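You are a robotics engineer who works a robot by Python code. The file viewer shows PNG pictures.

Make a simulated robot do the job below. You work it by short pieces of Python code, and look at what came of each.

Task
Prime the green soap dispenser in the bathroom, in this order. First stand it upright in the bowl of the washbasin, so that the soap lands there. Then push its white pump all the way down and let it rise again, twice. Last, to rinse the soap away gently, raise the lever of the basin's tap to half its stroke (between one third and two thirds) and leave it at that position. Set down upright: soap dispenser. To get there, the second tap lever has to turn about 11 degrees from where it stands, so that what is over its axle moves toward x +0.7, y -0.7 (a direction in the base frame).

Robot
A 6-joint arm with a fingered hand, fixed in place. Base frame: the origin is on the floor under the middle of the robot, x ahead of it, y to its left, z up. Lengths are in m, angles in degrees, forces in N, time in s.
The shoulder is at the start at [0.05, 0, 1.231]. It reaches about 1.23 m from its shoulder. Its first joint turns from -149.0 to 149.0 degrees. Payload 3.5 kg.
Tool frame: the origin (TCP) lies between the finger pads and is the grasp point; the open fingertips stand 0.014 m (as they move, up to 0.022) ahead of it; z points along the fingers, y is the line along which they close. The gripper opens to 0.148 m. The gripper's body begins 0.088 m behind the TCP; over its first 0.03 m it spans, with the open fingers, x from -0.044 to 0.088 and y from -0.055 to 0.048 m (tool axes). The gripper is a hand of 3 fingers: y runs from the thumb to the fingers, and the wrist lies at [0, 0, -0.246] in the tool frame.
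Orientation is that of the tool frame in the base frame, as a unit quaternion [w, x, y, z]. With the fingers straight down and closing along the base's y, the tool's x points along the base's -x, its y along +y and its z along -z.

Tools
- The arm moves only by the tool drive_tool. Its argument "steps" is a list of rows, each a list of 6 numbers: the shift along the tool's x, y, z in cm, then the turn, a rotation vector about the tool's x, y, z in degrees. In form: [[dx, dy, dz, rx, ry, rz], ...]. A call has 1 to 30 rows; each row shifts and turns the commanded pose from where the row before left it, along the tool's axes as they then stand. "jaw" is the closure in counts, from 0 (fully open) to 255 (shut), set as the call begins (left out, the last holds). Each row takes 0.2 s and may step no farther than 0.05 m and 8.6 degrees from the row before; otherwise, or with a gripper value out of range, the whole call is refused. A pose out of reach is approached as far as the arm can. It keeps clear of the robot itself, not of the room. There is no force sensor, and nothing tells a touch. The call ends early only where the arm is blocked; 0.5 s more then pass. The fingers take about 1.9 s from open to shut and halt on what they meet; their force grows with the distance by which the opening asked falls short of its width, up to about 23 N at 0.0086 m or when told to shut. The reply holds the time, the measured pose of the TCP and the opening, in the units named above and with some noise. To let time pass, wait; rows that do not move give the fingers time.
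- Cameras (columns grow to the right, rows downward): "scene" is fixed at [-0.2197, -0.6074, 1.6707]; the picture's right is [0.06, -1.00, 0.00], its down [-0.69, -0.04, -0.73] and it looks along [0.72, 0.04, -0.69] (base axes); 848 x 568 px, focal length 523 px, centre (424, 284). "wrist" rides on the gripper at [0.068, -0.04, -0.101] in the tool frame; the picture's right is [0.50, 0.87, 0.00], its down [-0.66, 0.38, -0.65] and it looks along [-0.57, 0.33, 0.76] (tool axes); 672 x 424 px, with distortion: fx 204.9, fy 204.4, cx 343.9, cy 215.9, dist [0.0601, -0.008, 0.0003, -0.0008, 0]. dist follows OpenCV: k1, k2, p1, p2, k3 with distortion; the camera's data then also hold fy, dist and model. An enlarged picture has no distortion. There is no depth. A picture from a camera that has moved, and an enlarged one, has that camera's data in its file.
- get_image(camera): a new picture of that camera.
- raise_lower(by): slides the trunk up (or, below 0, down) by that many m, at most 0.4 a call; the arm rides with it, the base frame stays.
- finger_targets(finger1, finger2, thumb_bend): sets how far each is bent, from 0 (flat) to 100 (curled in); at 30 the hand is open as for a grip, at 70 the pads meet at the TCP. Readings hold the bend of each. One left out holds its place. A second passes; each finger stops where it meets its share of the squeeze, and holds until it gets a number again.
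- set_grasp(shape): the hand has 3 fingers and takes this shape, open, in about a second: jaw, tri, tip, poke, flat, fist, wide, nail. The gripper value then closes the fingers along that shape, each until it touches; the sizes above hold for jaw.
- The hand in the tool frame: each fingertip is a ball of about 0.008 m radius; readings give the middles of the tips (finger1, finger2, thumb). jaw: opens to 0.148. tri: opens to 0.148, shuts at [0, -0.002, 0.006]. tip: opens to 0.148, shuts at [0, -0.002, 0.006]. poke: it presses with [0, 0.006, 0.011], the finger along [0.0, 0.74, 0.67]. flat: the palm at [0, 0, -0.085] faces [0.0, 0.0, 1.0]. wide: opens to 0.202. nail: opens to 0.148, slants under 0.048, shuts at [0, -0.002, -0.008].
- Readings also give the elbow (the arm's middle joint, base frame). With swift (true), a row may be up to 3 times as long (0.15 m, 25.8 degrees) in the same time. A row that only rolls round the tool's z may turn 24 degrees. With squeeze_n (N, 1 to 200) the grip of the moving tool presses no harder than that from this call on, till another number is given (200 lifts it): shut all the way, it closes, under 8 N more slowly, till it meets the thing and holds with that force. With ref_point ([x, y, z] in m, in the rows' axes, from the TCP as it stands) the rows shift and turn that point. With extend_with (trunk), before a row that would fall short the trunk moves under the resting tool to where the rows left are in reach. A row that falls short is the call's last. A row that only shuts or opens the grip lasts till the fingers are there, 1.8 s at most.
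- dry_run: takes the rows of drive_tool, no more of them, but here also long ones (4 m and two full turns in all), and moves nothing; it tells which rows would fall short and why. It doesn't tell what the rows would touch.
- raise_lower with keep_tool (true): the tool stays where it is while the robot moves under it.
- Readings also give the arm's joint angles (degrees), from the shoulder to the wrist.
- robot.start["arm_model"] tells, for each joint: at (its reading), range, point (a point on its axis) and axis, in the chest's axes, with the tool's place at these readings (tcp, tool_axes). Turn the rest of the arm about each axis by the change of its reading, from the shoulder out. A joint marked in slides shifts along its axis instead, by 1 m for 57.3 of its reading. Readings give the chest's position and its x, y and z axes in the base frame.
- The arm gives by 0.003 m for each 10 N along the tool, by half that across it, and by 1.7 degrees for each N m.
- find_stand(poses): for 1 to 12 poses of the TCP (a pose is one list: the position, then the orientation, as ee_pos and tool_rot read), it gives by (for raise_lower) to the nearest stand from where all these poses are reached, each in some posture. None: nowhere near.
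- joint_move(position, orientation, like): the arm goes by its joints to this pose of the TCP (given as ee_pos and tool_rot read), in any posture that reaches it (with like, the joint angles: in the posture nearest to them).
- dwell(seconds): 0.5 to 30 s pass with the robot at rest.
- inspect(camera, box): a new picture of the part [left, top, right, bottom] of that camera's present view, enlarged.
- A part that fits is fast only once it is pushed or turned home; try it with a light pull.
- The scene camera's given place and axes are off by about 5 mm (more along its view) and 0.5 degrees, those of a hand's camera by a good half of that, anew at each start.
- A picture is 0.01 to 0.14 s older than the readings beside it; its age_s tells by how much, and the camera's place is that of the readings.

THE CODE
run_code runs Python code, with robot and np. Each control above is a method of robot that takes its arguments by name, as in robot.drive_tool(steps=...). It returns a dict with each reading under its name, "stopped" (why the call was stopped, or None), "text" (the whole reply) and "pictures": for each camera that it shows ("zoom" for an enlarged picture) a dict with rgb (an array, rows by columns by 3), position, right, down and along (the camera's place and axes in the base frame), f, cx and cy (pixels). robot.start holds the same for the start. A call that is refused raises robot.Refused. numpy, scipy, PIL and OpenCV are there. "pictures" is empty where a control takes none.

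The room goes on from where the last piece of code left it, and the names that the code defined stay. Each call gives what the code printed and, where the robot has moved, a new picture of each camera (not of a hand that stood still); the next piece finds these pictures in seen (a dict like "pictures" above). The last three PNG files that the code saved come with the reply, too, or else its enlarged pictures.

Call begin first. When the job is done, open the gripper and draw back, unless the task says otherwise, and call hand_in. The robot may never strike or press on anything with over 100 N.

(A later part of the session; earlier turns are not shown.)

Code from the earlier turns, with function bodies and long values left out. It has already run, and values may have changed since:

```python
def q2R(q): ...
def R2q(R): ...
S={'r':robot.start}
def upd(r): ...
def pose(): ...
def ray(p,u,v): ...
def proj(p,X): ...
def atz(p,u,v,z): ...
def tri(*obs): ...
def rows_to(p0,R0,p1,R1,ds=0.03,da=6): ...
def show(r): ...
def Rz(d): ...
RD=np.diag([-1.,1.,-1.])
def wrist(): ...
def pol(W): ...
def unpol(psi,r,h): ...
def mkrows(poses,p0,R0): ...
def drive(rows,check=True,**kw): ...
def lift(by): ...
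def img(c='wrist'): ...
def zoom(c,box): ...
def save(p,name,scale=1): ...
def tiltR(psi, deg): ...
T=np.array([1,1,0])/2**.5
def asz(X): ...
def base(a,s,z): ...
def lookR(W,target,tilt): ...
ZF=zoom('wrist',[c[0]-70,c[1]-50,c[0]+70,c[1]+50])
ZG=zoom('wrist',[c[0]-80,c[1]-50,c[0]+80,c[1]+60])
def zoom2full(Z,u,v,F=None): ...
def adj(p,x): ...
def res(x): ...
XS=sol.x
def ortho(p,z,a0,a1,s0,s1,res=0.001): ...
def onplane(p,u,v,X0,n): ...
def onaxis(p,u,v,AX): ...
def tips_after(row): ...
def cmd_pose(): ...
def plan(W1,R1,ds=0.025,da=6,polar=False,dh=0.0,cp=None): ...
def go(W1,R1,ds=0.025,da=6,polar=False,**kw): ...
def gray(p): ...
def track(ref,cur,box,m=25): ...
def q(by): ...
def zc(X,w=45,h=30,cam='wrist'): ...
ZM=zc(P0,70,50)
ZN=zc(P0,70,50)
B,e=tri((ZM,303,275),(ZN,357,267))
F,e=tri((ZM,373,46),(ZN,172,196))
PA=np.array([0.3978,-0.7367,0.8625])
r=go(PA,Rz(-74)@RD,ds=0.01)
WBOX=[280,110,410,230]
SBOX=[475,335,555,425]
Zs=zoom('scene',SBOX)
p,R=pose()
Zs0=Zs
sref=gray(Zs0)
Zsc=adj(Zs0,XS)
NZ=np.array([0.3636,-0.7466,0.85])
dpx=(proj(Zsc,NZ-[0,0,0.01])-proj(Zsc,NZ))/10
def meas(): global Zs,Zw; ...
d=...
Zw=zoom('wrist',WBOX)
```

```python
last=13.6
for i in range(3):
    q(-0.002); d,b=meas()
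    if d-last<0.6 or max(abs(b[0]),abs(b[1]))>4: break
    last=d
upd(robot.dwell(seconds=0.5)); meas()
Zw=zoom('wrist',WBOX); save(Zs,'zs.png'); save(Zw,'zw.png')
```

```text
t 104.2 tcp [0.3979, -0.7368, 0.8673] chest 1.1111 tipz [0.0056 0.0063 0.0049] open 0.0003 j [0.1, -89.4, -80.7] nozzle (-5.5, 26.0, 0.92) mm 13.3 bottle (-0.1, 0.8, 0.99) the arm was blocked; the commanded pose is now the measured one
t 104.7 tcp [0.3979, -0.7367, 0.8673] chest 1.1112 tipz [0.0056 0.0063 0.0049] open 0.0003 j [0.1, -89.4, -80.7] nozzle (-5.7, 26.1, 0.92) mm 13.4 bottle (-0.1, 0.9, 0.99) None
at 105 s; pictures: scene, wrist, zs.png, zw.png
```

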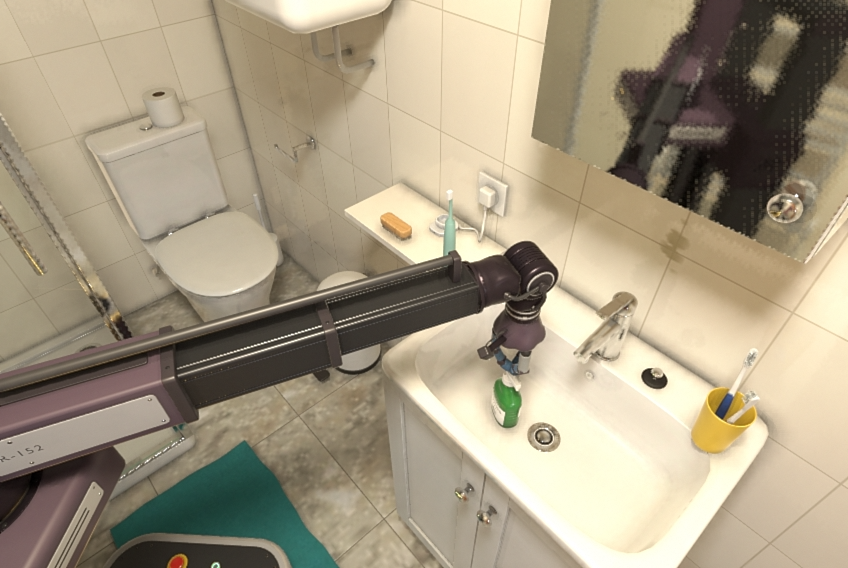

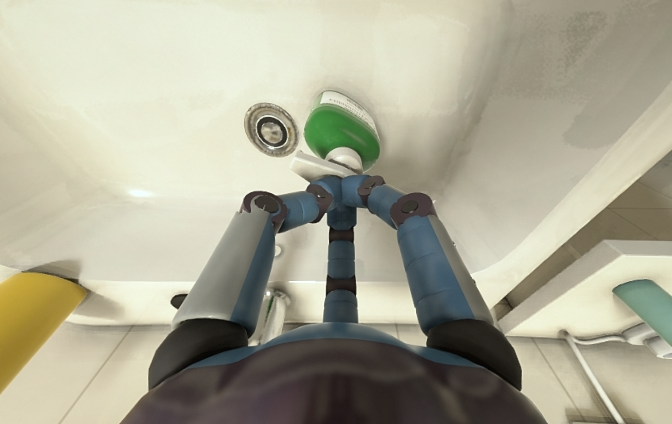

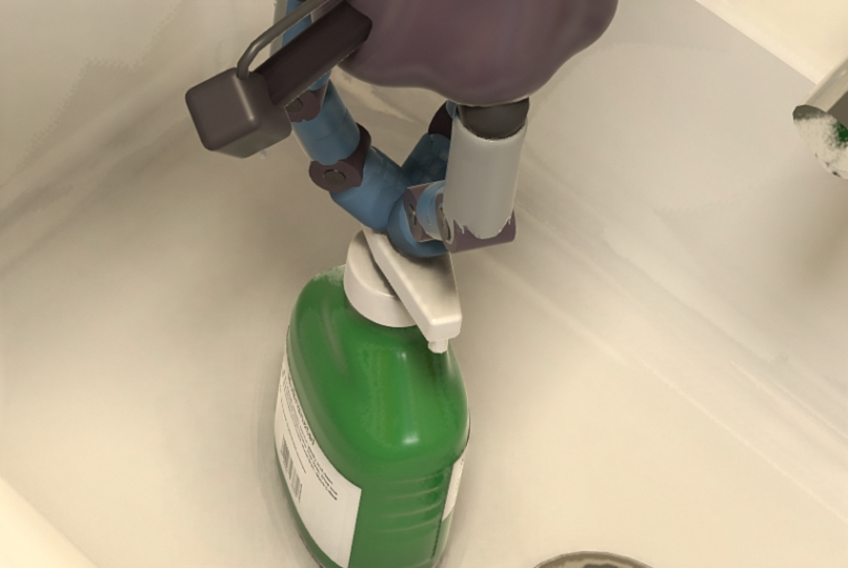

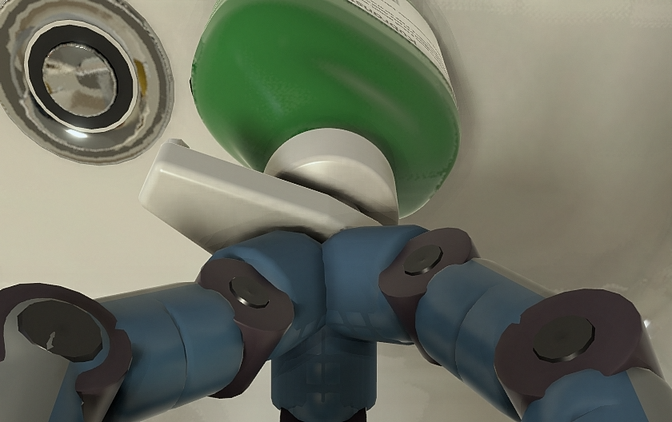

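```python
q(-0.003); d,b=meas()
ZsD1=Zs
q(0.012); meas()
q(0.014); meas()
upd(robot.dwell(seconds=1.5)); meas()
Zw=zoom('wrist',WBOX); save(ZsD1,'zs_down.png'); save(Zs,'zs.png'); save(Zw,'zw.png')
```

```text
t 105.6 tcp [0.3982, -0.7358, 0.8674] chest 1.1108 tipz [0.0056 0.0046 0.0049] open 0.0003 j [0.1, -89.5, -80.7] nozzle (-4.8, 26.0, 0.92) mm 13.2 bottle (-0.2, 0.5, 0.99) the arm was blocked; the commanded pose is now the measured one
t 106.6 tcp [0.3987, -0.7383, 0.8756] chest 1.1213 tipz [0.0052 0.0066 0.0051] open 0.0003 j [0.1, -89.5, -80.7] nozzle (4.1, 7.8, 0.96) mm 3.4 bottle (1.4, -2.3, 0.97) None
t 107.4 tcp [0.3991, -0.7381, 0.8913] chest 1.1355 tipz [0.0052 0.0066 0.0058] open 0.0003 j [0.1, -89.4, -80.7] nozzle (-0.8, 0.2, 0.99) mm 0.2 bottle (-0.1, 0.7, 0.99) None
t 108.9 tcp [0.3991, -0.7382, 0.8913] chest 1.1355 tipz [0.0052 0.0066 0.0058] open 0.0003 j [0.1, -89.4, -80.7] nozzle (-0.3, 0.2, 0.99) mm 0.1 bottle (0.0, 0.5, 0.99) None
at 109 s; pictures: scene, wrist, zs_down.png, zs.png, zw.png
```

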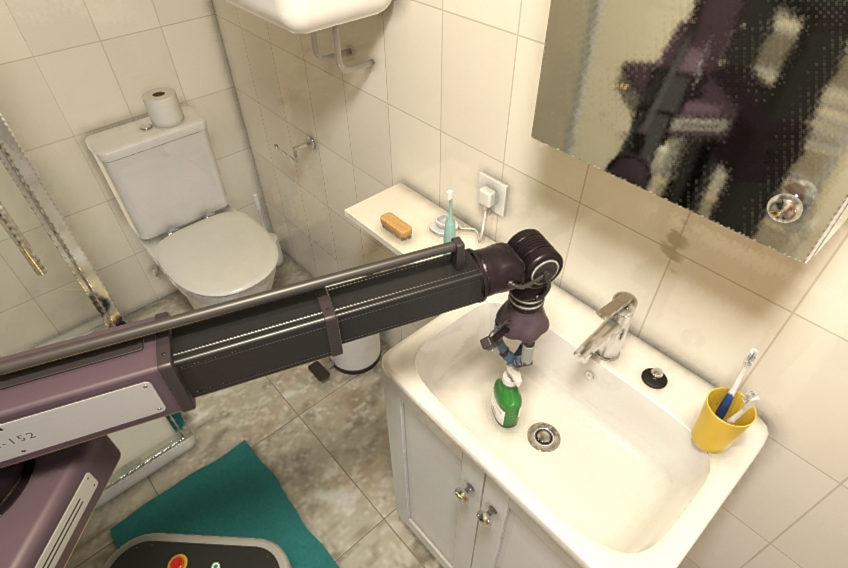

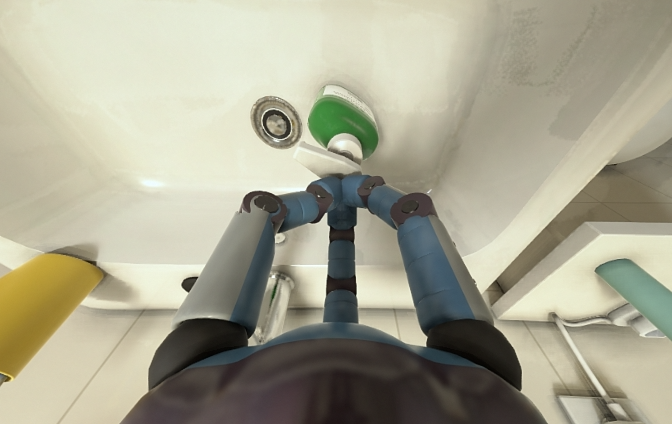

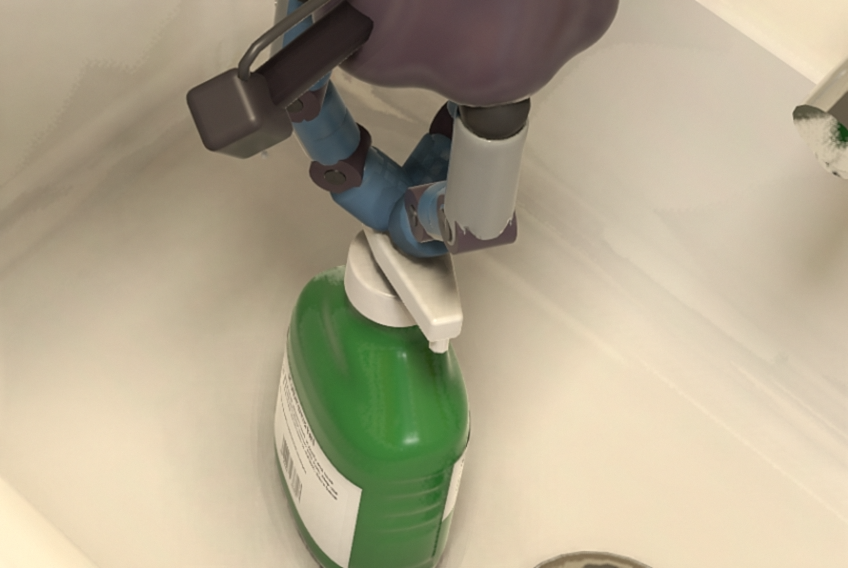

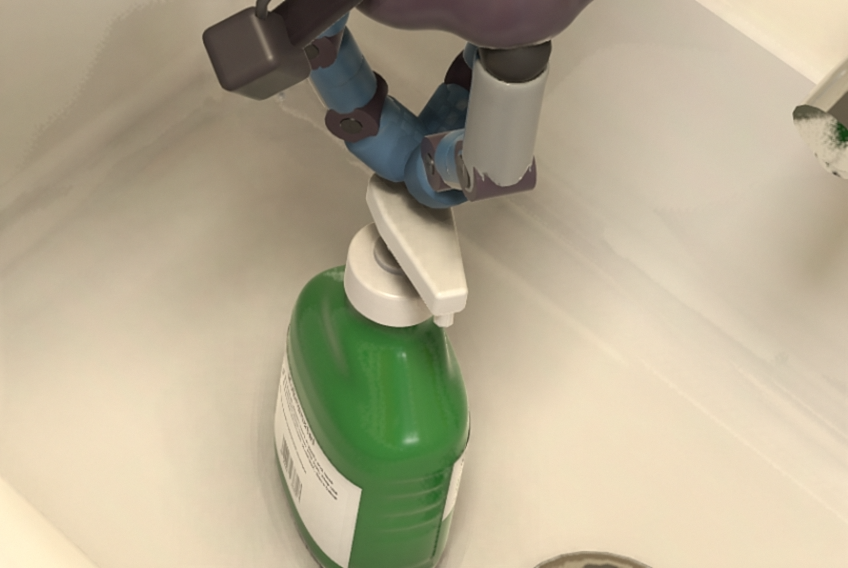

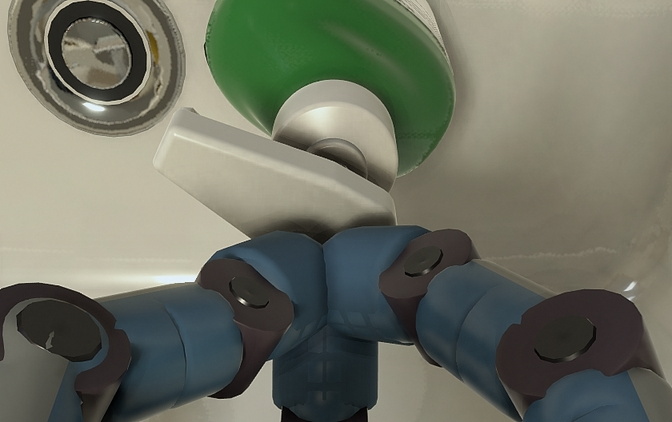

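```python
r=go(PA+np.array([-0.0002,0.0003,0]),Rz(-74)@RD,ds=0.01)
upd(robot.dwell(seconds=0.5)); meas()
q(-0.012); meas()
q(-0.008); d,b=meas()
last=d
for i in range(4):
    r=q(-0.0025); d,b=meas()
    if r['stopped'] or d-last<0.5 or max(abs(b[0]),abs(b[1]))>4: break
    last=d
upd(robot.dwell(seconds=0.5)); meas()
Zw=zoom('wrist',WBOX); save(Zs,'zs.png'); save(Zw,'zw.png')
```

```text
{'clock': 109.6, 'ee_pos': [0.3967, -0.7359, 0.8907], 'tool_rot': [-0.001, 0.602, 0.799, 0.0], 'opening': 0.0003, 'joint angles': [64.7, 0.0, 10.2, 11.2, -0.1, -90.1, -80.6], 'chest position': [-0.001, -0.0013, 1.1355], 'stopped': None}
t 110.1 tcp [0.3965, -0.7356, 0.8908] chest 1.1355 tipz [0.0052 0.0066 0.0058] open 0.0003 j [-0.2, -90.1, -80.6] nozzle (-0.3, 0.2, 1.0) mm 0.1 bottle (0.0, 0.5, 0.99) None
t 110.9 tcp [0.3977, -0.7353, 0.879] chest 1.124 tipz [0.0052 0.0066 0.0058] open 0.0003 j [-0.1, -90.1, -80.7] nozzle (-1.4, 5.1, 0.97) mm 2.6 bottle (-0.0, 0.7, 0.99) None
t 111.6 tcp [0.3977, -0.7357, 0.8705] chest 1.116 tipz [0.0052 0.0066 0.005 ] open 0.0003 j [-0.1, -90.0, -80.7] nozzle (-4.5, 19.9, 0.92) mm 10.2 bottle (-0.2, 0.9, 0.99) None
t 112.3 tcp [0.3972, -0.7358, 0.8675] chest 1.1124 tipz [0.0052 0.0066 0.005 ] open 0.0003 j [-0.1, -89.9, -80.7] nozzle (-5.6, 24.7, 0.92) mm 12.7 bottle (-0.2, 1.0, 0.99) None
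t 112.9 tcp [0.3973, -0.7348, 0.8679] chest 1.112 tipz [0.0059 0.0066 0.005 ] open 0.0003 j [-0.1, -89.8, -80.7] nozzle (-7.1, 26.5, 0.91) mm 13.7 bottle (-0.7, 0.5, 0.99) None
t 113.9 tcp [0.3972, -0.7349, 0.8674] chest 1.1099 tipz [0.0059 0.0048 0.0049] open 0.0003 j [-0.1, -89.4, -80.7] nozzle (-6.1, 26.6, 0.9) mm 13.7 bottle (-1.0, 0.3, 0.99) the arm was blocked; the commanded pose is now the measured one
t 114.4 tcp [0.3972, -0.7349, 0.8674] chest 1.11 tipz [0.0059 0.0048 0.0049] open 0.0003 j [-0.1, -89.4, -80.7] nozzle (-6.0, 26.4, 0.9) mm 13.6 bottle (-0.9, 0.2, 0.99) None
at 114 s; pictures: scene, wrist, zs.png, zw.png
```

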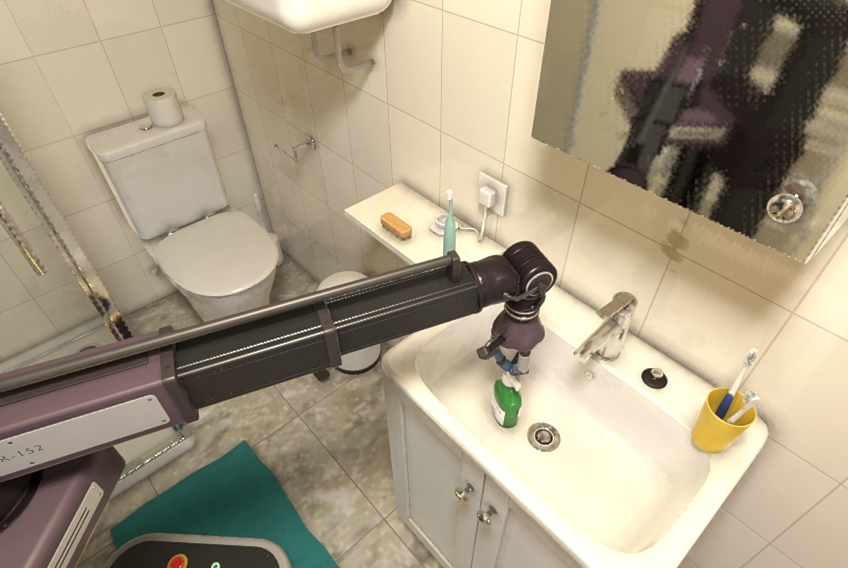

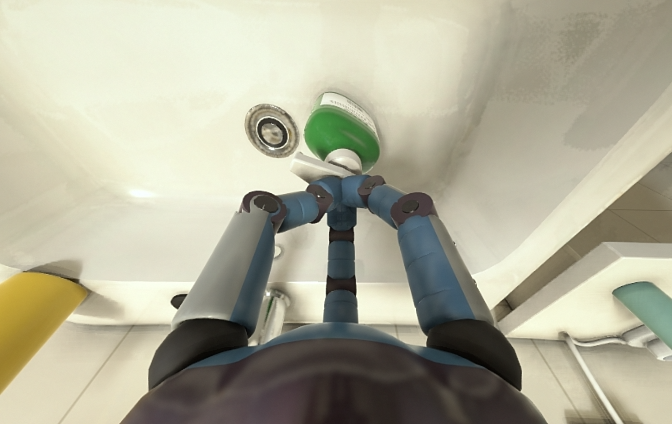

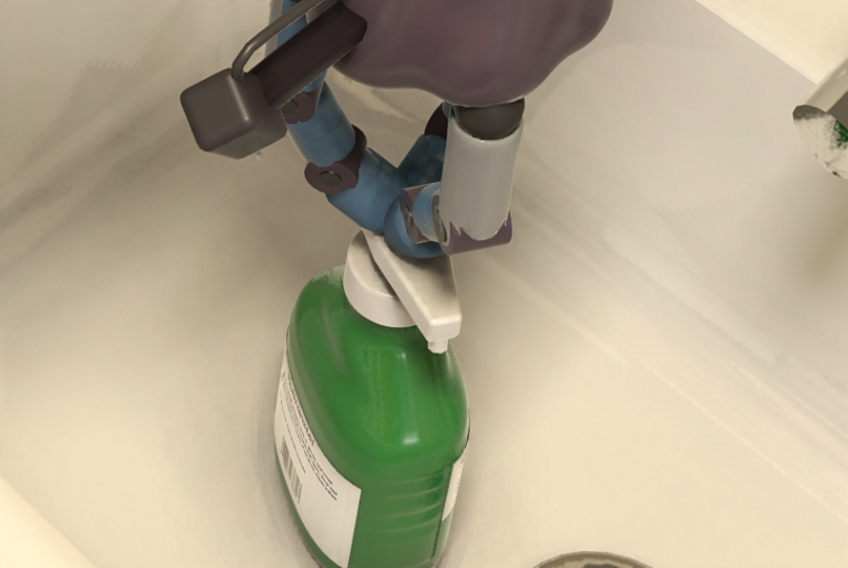

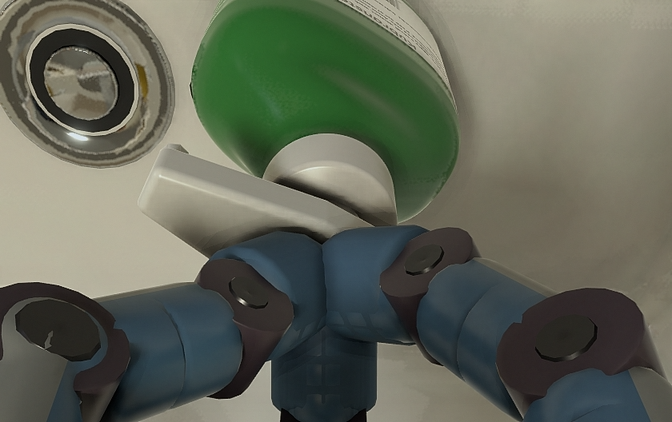

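```python
q(0.008); meas()
q(0.018); meas()
upd(robot.dwell(seconds=1.5)); meas()
lift(0.12)
upd(robot.dwell(seconds=0.5)); meas()
save(Zs,'zs.png')
TBOX=[565,275,655,365]
ZT0=zoom('scene',TBOX); save(ZT0,'zt0.png')
```

```text
t 115.3 tcp [0.3988, -0.7352, 0.8722] chest 1.1185 tipz [0.0059 0.0058 0.0044] open 0.0003 j [-0.1, -89.5, -80.7] nozzle (-0.7, 15.7, 0.93) mm 7.8 bottle (0.1, -0.9, 0.99) None
t 116.2 tcp [0.3993, -0.738, 0.8888] chest 1.1348 tipz [0.006  0.0058 0.0049] open 0.0003 j [-0.1, -89.4, -80.6] nozzle (-0.6, 0.3, 0.99) mm 0.2 bottle (-0.2, 0.9, 0.99) None
t 117.7 tcp [0.3993, -0.7379, 0.8888] chest 1.1348 tipz [0.006  0.0058 0.0049] open 0.0003 j [-0.1, -89.4, -80.6] nozzle (-0.6, 0.3, 0.99) mm 0.2 bottle (-0.2, 0.9, 0.99) None
{'clock': 119.5, 'ee_pos': [0.3986, -0.7374, 1.0091], 'tool_rot': [0.004, 0.602, 0.798, -0.003], 'opening': 0.0003, 'joint angles': [64.7, 0.0, 10.2, 11.2, -0.1, -89.4, -80.6], 'chest position': [0.0019, 0.0011, 1.2548], 'stopped': None}
t 120.1 tcp [0.3987, -0.7374, 1.009] chest 1.2547 tipz [0.006  0.0058 0.0049] open 0.0003 j [-0.1, -89.4, -80.6] nozzle (-0.5, -0.1, 0.78) mm 0.0 bottle (-0.2, 1.0, 0.99) None
at 120 s; pictures: scene, wrist, zs.png, zt0.png
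```

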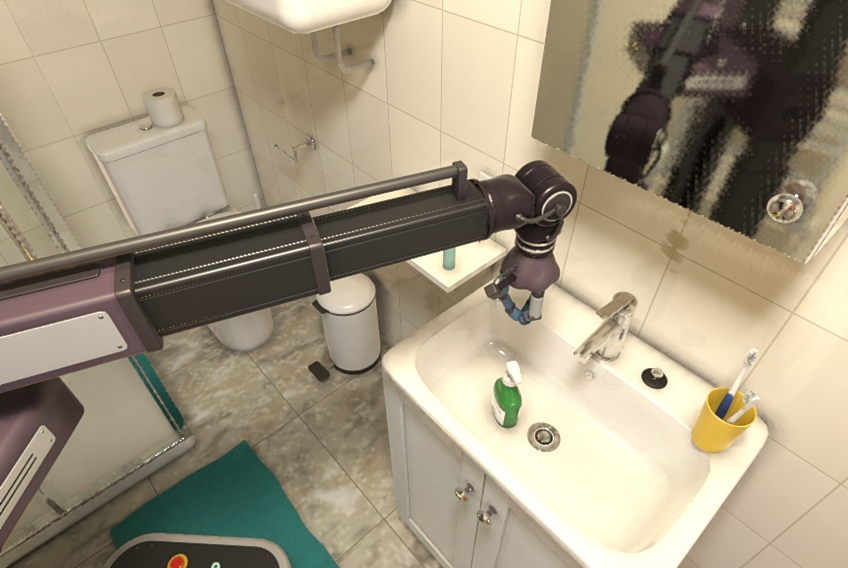

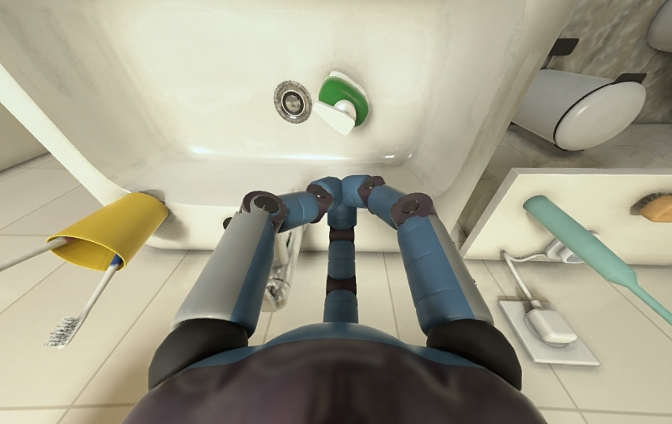

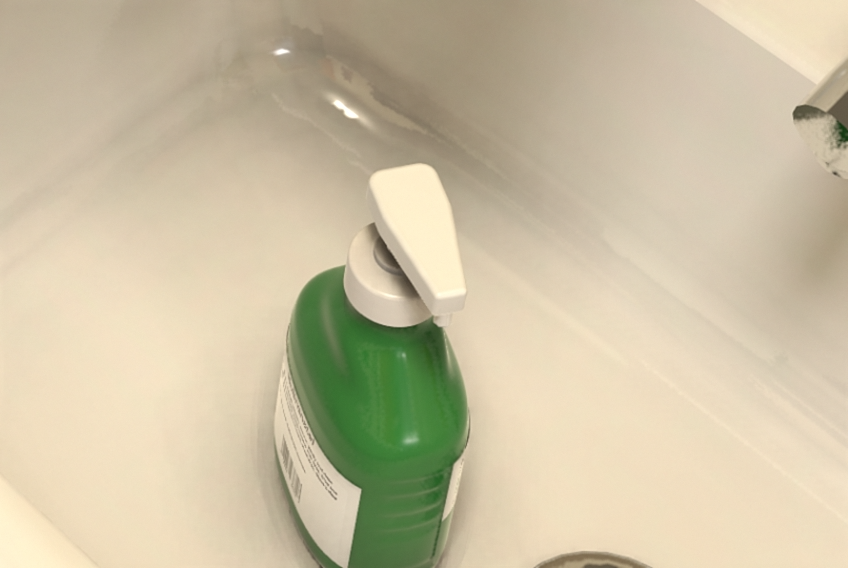

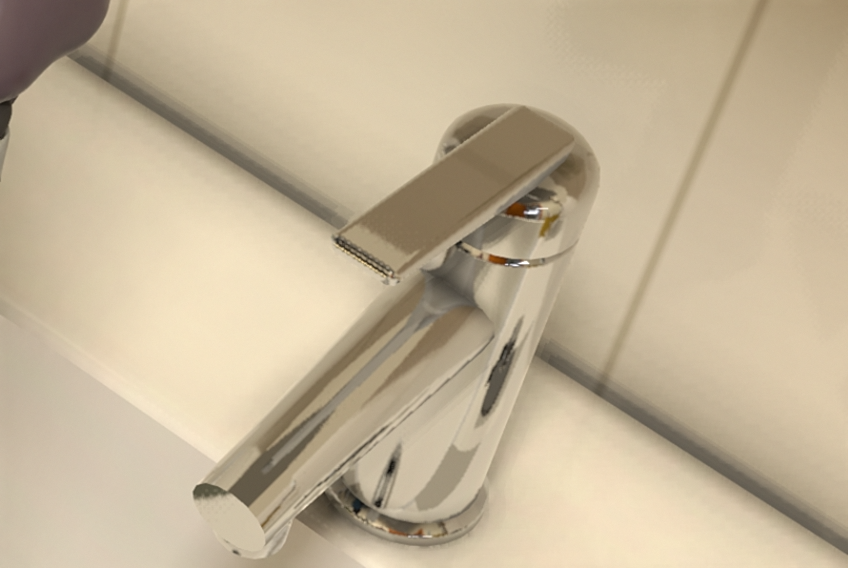

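```python
def ons(p,u,v,s): return asz(onplane(p,u,v,base(0,s,0),T))
A=ons(ZF,278,396,-0.322);Bk=ons(ZF,441,411,-0.322); print(A,Bk,np.degrees(np.arctan2(A[2]-Bk[2],Bk[0]-A[0])))
ZT0c=adj(ZT0,XS)
A=ons(ZT0c,398,272,-0.3412);Bk=ons(ZT0c,575,138,-0.3412); print(A,Bk,np.degrees(np.arctan2(A[2]-Bk[2],Bk[0]-A[0])))
RT=tiltR(-45,45)@Rz(-135)@RD; print(RT)
r=go(base(0.645,-0.332,0),RT,ds=0.025,da=5)
r=upd(robot.finger_targets(finger1=32,finger2=32,thumb_bend=68)); 
lift(1.167-S['r']['chest position'][2])
upd(robot.dwell(seconds=0.5)); print(S['r']['text'])
def tips():
    p,R=pose(); return np.array([asz(x) for x in p+np.array(S['r']['fingertips'])@R.T])
print(tips())
LV=base(0.94,-0.332,0.99)
ZL0=zc(LV,75,50); save(ZL0,'zl0.png')
Zs=zoom('scene',[520,260,660,380]); save(Zs,'zs.png')
```

```text
[ 0.9003 -0.322   1.0052] [ 0.9884 -0.322   0.9931] 7.806834697379339
[ 0.9008 -0.3412  1.0057] [ 0.9934 -0.3412  0.9938] 7.346027419447861
[[ 0.7071  0.5     0.5   ]
 [ 0.7071 -0.5    -0.5   ]
 [-0.      0.7071 -0.7071]]
{'clock': 123.6, 'ee_pos': [0.345, -0.8139, 1.0815], 'tool_rot': [0.354, 0.853, 0.355, 0.146], 'opening': 0.0003, 'joint angles': [76.0, 0.0, 7.3, 8.3, 27.3, -52.7, -40.6], 'chest position': [0.0007, 0.0001, 1.2553], 'stopped': None}
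{'clock': 126.5, 'ee_pos': [0.3447, -0.8131, 0.9931], 'tool_rot': [0.353, 0.853, 0.356, 0.146], 'opening': 0.0695, 'joint angles': [76.0, 0.0, 7.3, 8.3, 27.2, -52.8, -40.5], 'chest position': [-0.0004, -0.0001, 1.1677], 'stopped': None}
clock: 127.0
ee_pos: [0.3446, -0.8131, 0.9932]
tool_rot: [0.353, 0.853, 0.356, 0.146]
opening: 0.0695
shape: fingers
bend: [32.0, 32.0, 68.0]
fingertips: [[0.0678, 0.0388, 0.0054], [-0.0668, 0.0392, 0.0063], [-0.0003, -0.0119, 0.005]]
joint angles: [76.0, 0.0, 7.3, 8.3, 27.2, -52.8, -40.5]
elbow: [0.1987, -0.5926, 1.1651]
trunk travel left (down, up): [-0.682, 0.288]
chest position: [-0.0004, -0.0001, 1.1678]
chest axes: [[1.0, 0.0, 0.0001], [0.0, 1.0, 0.0001], [-0.0001, -0.0001, 1.0]]
[[ 0.8496 -0.2633  1.0166]
 [ 0.8511 -0.3979  1.0166]
 [ 0.8137 -0.3316  0.9813]]
at 127 s; pictures: scene, wrist, zl0.png, zs.png
```

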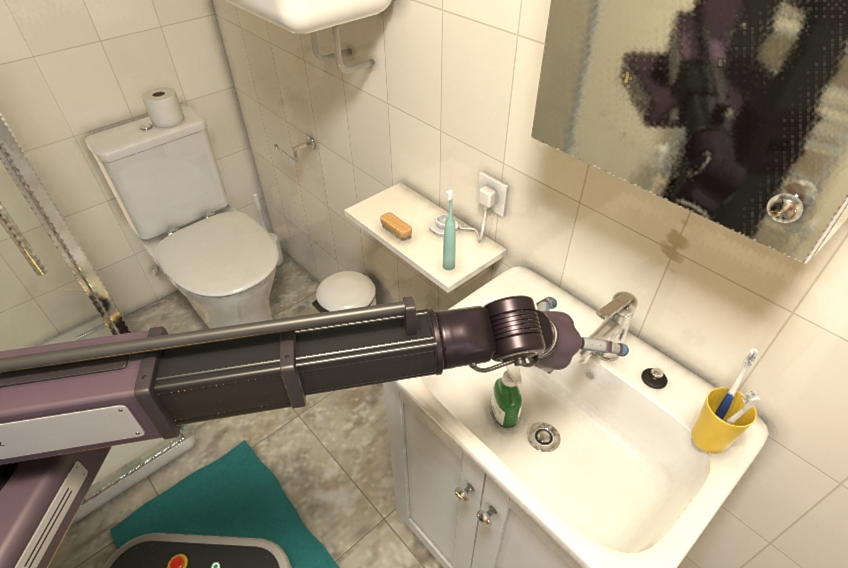

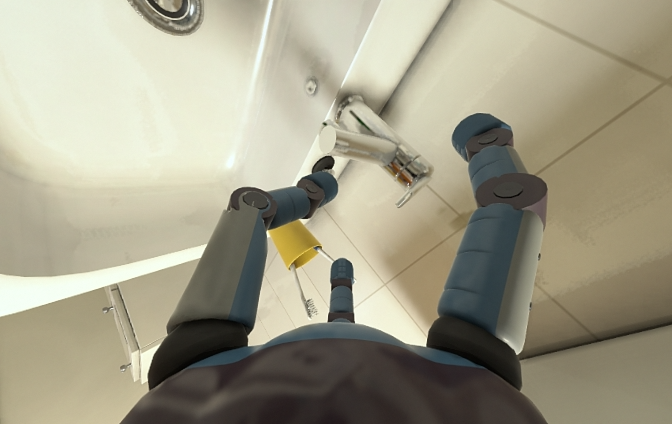

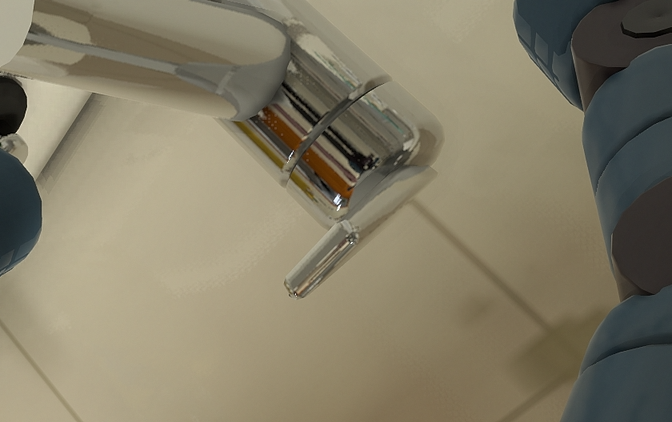

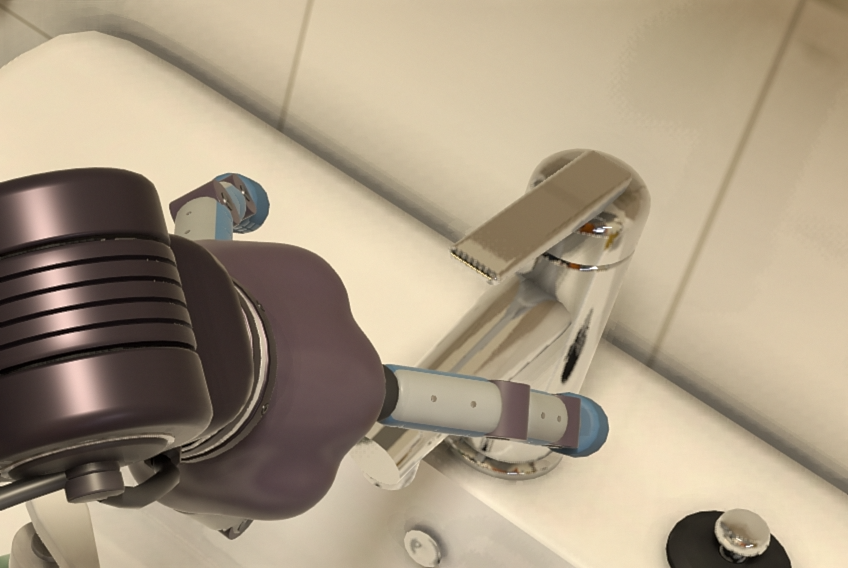

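```python
print([ (asz(X),e) for X,e in [tri((ZL0,320,264),(ZF,252,402),(ZG,368,341))]])
r=go(base(0.71,-0.332,0),RT,ds=0.012)
upd(robot.dwell(seconds=0.5)); print(tips())
ZL1=zc(base(0.915,-0.332,0.985),100,65); save(ZL1,'zl1.png')
```

```text
[(array([ 0.8996, -0.3313,  1.0038]), [0.0018, 0.0019, 0.0004])]
{'clock': 128.7, 'ee_pos': [0.3905, -0.8617, 0.992], 'tool_rot': [0.354, 0.853, 0.355, 0.145], 'opening': 0.0695, 'joint angles': [73.6, 0.0, 9.0, 9.9, 25.6, -51.6, -38.0], 'chest position': [-0.0004, -0.0001, 1.1678], 'stopped': None}
[[ 0.9164 -0.2652  1.0153]
 [ 0.9175 -0.3998  1.0155]
 [ 0.8803 -0.3335  0.9801]]
at 129 s; pictures: scene, wrist, zl1.png
```

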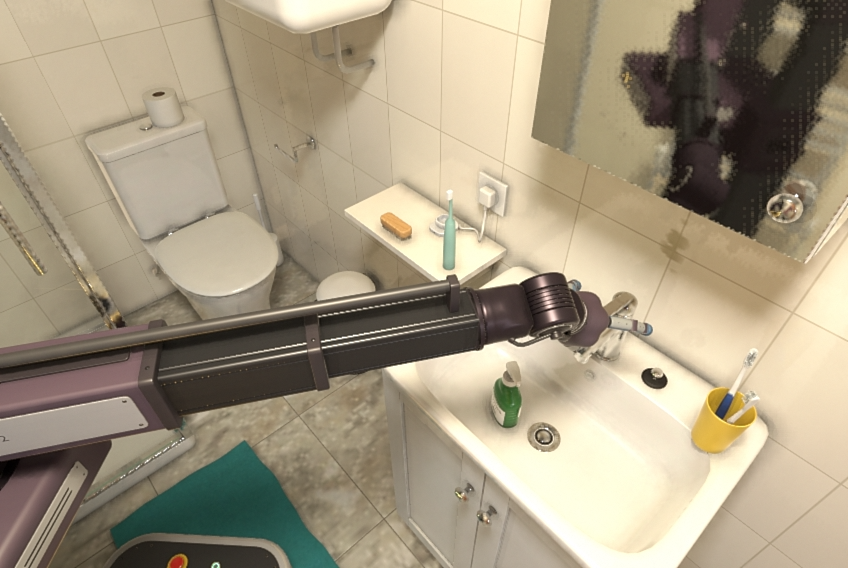

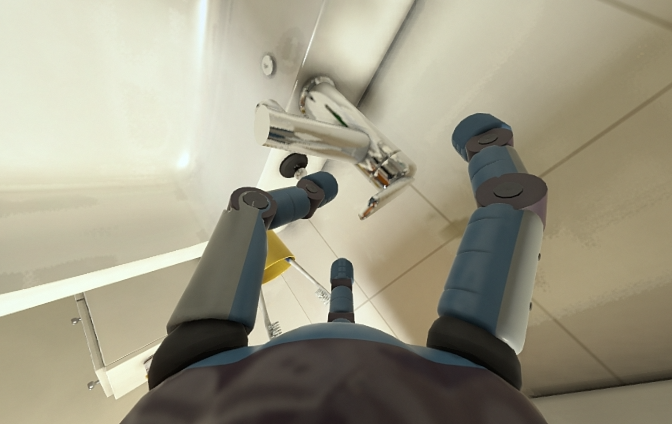

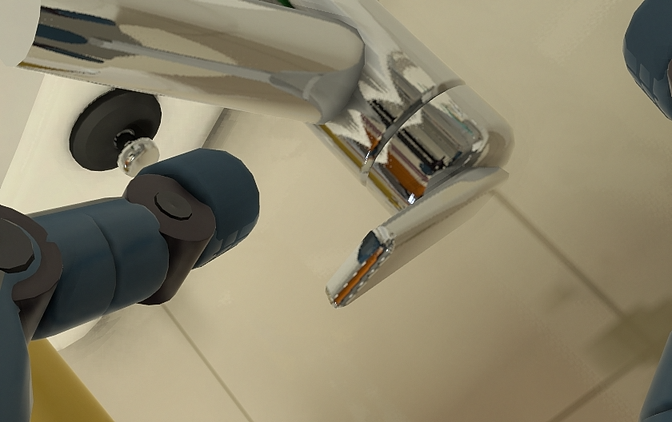

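```python
print([ (asz(X),e) for X,e in [tri((ZL1,362,271),(ZL0,320,264),(ZF,252,402),(ZG,368,341))]])
r=go(base(0.7435,-0.3308,0),RT,ds=0.008)
upd(robot.dwell(seconds=0.5)); print(tips())
LBOX=[280,110,440,230]
ZL2=zoom('wrist',LBOX); save(ZL2,'zl2.png')
ZT1=zoom('scene',TBOX); save(ZT1,'zt1.png')
print(proj(ZL2,base(0.8995,-0.322,1.0045)),proj(ZL2,base(0.8995,-0.3412,1.0045)),proj(ZL2,base(0.9884,-0.322,0.9931)))
```

```text
[(array([ 0.9002, -0.3309,  1.0035]), [0.0013, 0.0014, 0.0024, 0.0005])]
{'clock': 130.8, 'ee_pos': [0.4135, -0.8812, 0.9932], 'tool_rot': [0.353, 0.853, 0.356, 0.146], 'opening': 0.0695, 'joint angles': [72.4, 0.0, 9.7, 10.7, 24.7, -51.2, -36.4], 'chest position': [-0.0004, -0.0001, 1.1678], 'stopped': None}
[[ 0.9466 -0.2627  1.0166]
 [ 0.9481 -0.3972  1.0166]
 [ 0.9107 -0.331   0.9813]]
[287.9087 360.6891] [227.6571 439.2936] [478.0428 262.316 ]
at 131 s; pictures: scene, wrist, zl2.png, zt1.png
```

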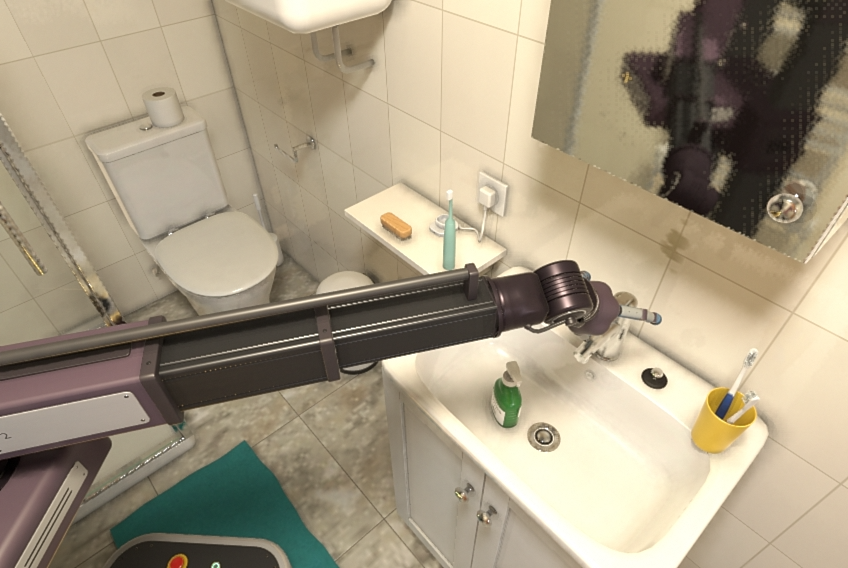

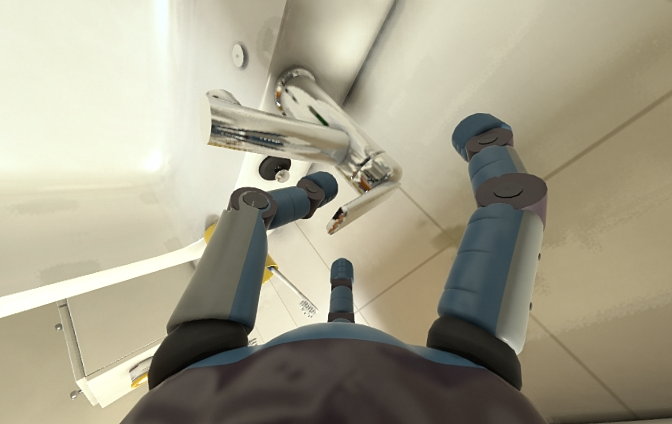

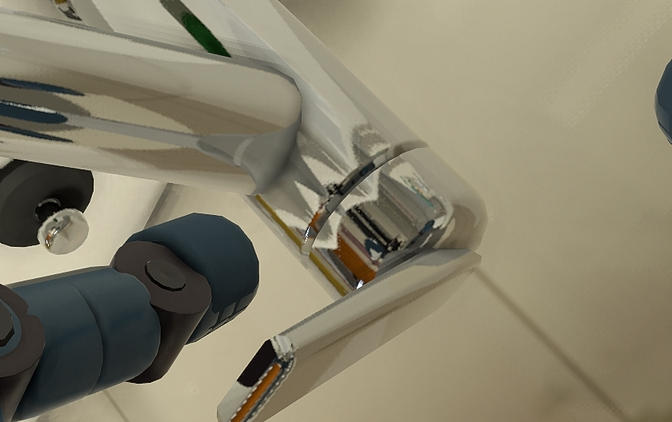

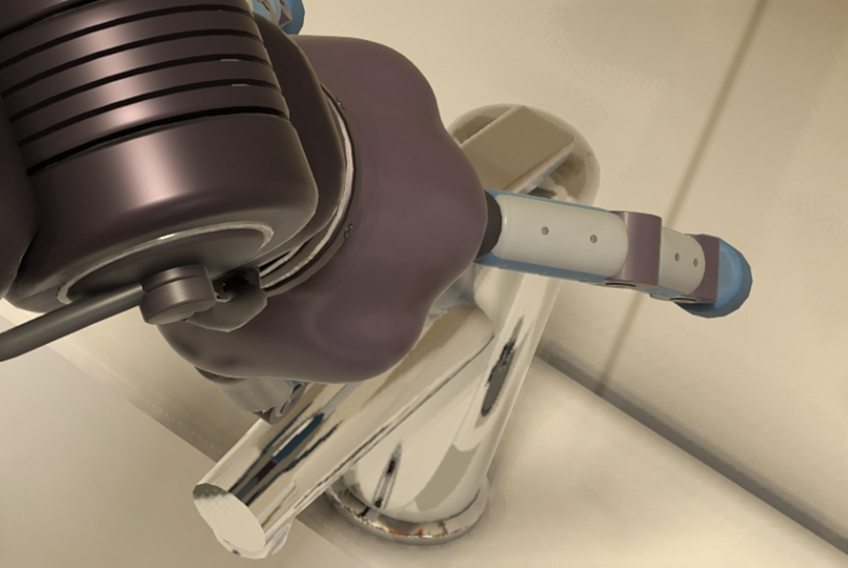

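```python
def slope(Z,a,b,s=-0.3215):
    A=ons(Z,*a,s);B=ons(Z,*b,s); return A,B,round(float(np.degrees(np.arctan2(A[2]-B[2],B[0]-A[0]))),2)
print(slope(ZL2,(287,355),(479,260)))
r=go(base(0.747,-0.3308,0),RT,ds=0.008)
q(0.008); print(tips()[2]); 
LBOX=[290,130,430,240]
ZL3=zoom('wrist',LBOX); save(ZL3,'zl3.png')
q(0.008); upd(robot.dwell(seconds=0.5)); print(tips()[2],S['r']['text'])
ZL4=zoom('wrist',LBOX); save(ZL4,'zl4.png')
ZT1=zoom('scene',TBOX); save(ZT1,'zt1.png')
```

```text
(array([ 0.8995, -0.3215,  1.0038]), array([ 0.9886, -0.3215,  0.9928]), 7.03)
{'clock': 132.1, 'ee_pos': [0.4166, -0.8859, 0.9932], 'tool_rot': [0.354, 0.853, 0.356, 0.145], 'opening': 0.0695, 'joint angles': [72.3, 0.0, 9.8, 10.8, 24.6, -51.1, -36.4], 'chest position': [-0.0004, -0.0001, 1.1678], 'stopped': None}
[ 0.9161 -0.3315  0.9891]
[ 0.9184 -0.3318  0.9966] clock: 134.4
ee_pos: [0.4167, -0.8858, 1.0089]
tool_rot: [0.353, 0.853, 0.356, 0.144]
opening: 0.0691
shape: fingers
bend: [32.0, 32.0, 70.0]
fingertips: [[0.0678, 0.0388, 0.0054], [-0.0668, 0.0392, 0.0063], [0.0, -0.0105, 0.0069]]
joint angles: [72.3, 0.0, 9.9, 10.8, 24.6, -51.1, -36.3]
elbow: [0.2637, -0.667, 1.1842]
trunk travel left (down, up): [-0.698, 0.272]
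chest position: [0.0005, 0.0005, 1.184]
chest axes: [[1.0, -0.0001, 0.0001], [0.0001, 1.0, 0.0001], [-0.0001, -0.0001, 1.0]]
at 135 s; pictures: scene, wrist, zl3.png, zl4.png, zt1.png
```

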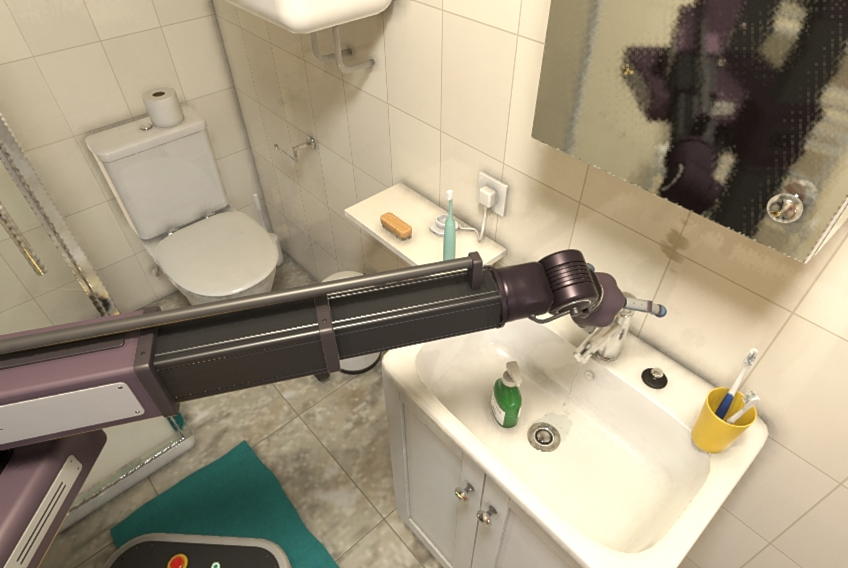

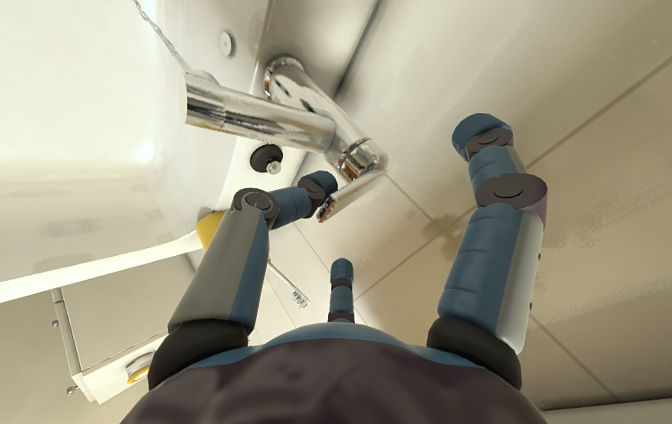

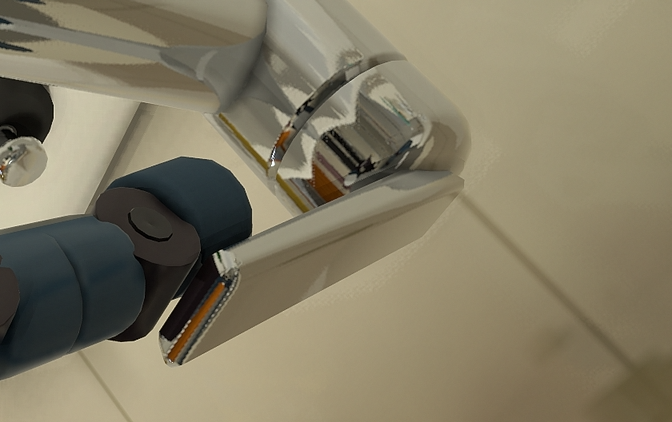

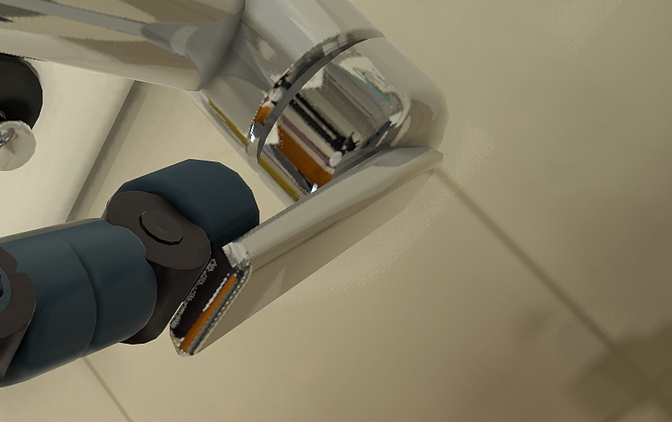

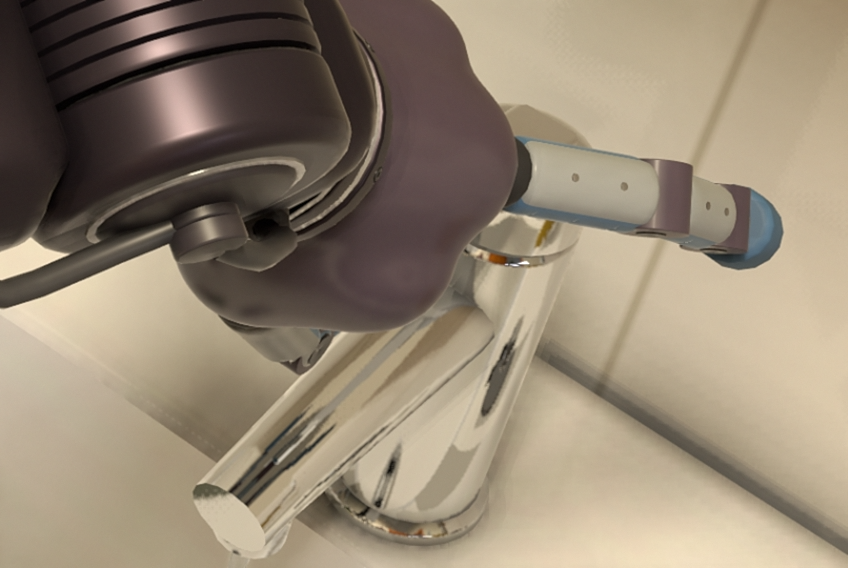

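```python
print(slope(ZL3,(231,265),(463,183)))
print(slope(ZL4,(242,259),(442,156)))
```

```text
(array([ 0.9038, -0.3215,  1.0016]), array([ 0.9954, -0.3215,  0.9913]), 6.39)
(array([ 0.9042, -0.3215,  1.0097]), array([ 0.993 , -0.3215,  0.9913]), 11.7)
at 135 s; pictures: none, as the robot has not moved
```

```python
q(0.0075); upd(robot.dwell(seconds=0.5)); print(tips()[2],S['r']['chest position'])
ZL5=zoom('wrist',LBOX); save(ZL5,'zl5.png')
```

```text
[ 0.9162 -0.3307  1.0023] [-0.0002, 0.0002, 1.1919]
at 140 s; pictures: scene, wrist, zl5.png
```

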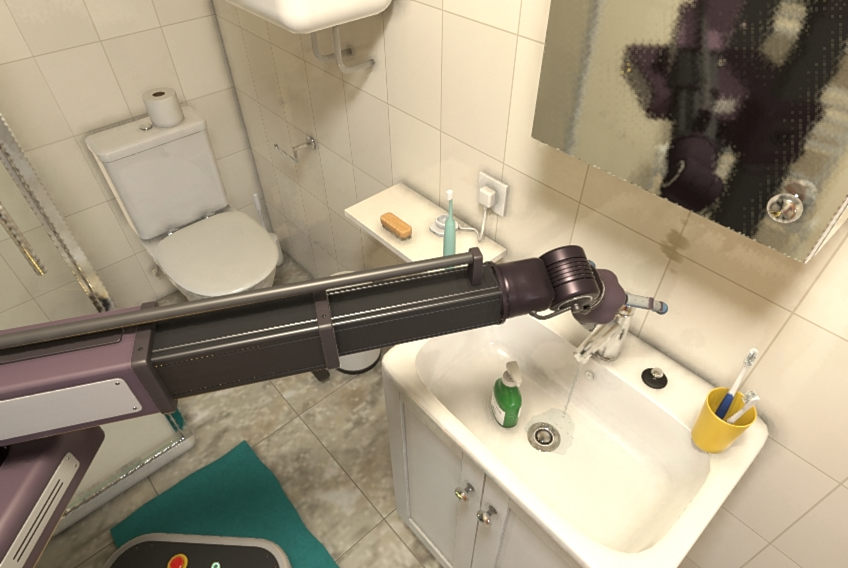

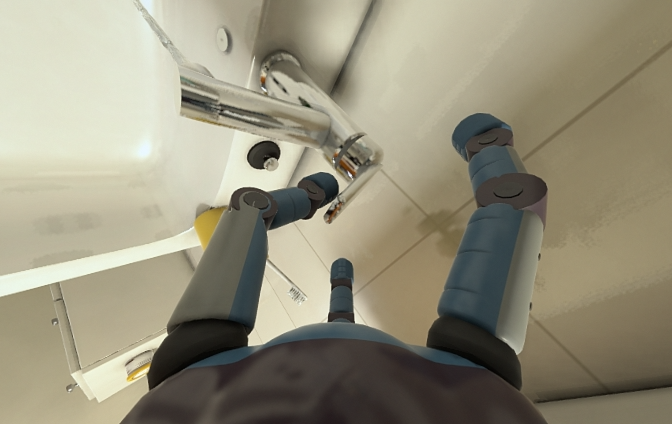

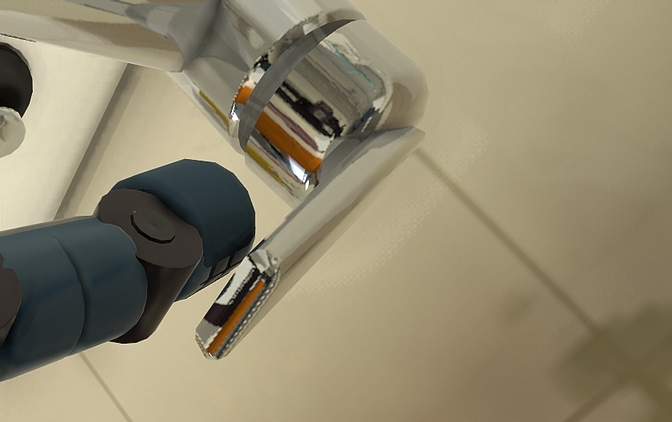

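```python
print(slope(ZL5,(270,264),(424,133)))
q(-0.012)
r=go(base(0.645,-0.332,0),RT,ds=0.015)
upd(robot.dwell(seconds=0.5))
ZL6=zc(LV,75,50); save(ZL6,'zl6.png')
ZT1=zoom('scene',TBOX); save(ZT1,'zt1.png')
```

```text
(array([ 0.9107, -0.3215,  1.0174]), array([ 1.0004, -0.3215,  0.9886]), 17.83)
{'clock': 146.4, 'ee_pos': [0.3433, -0.8134, 1.0065], 'tool_rot': [0.357, 0.851, 0.355, 0.147], 'opening': 0.0697, 'joint angles': [76.2, 0.0, 7.3, 8.2, 27.8, -52.5, -41.1], 'chest position': [-0.0006, -0.0008, 1.1777], 'stopped': None}
at 147 s; pictures: scene, wrist, zl6.png, zt1.png
```

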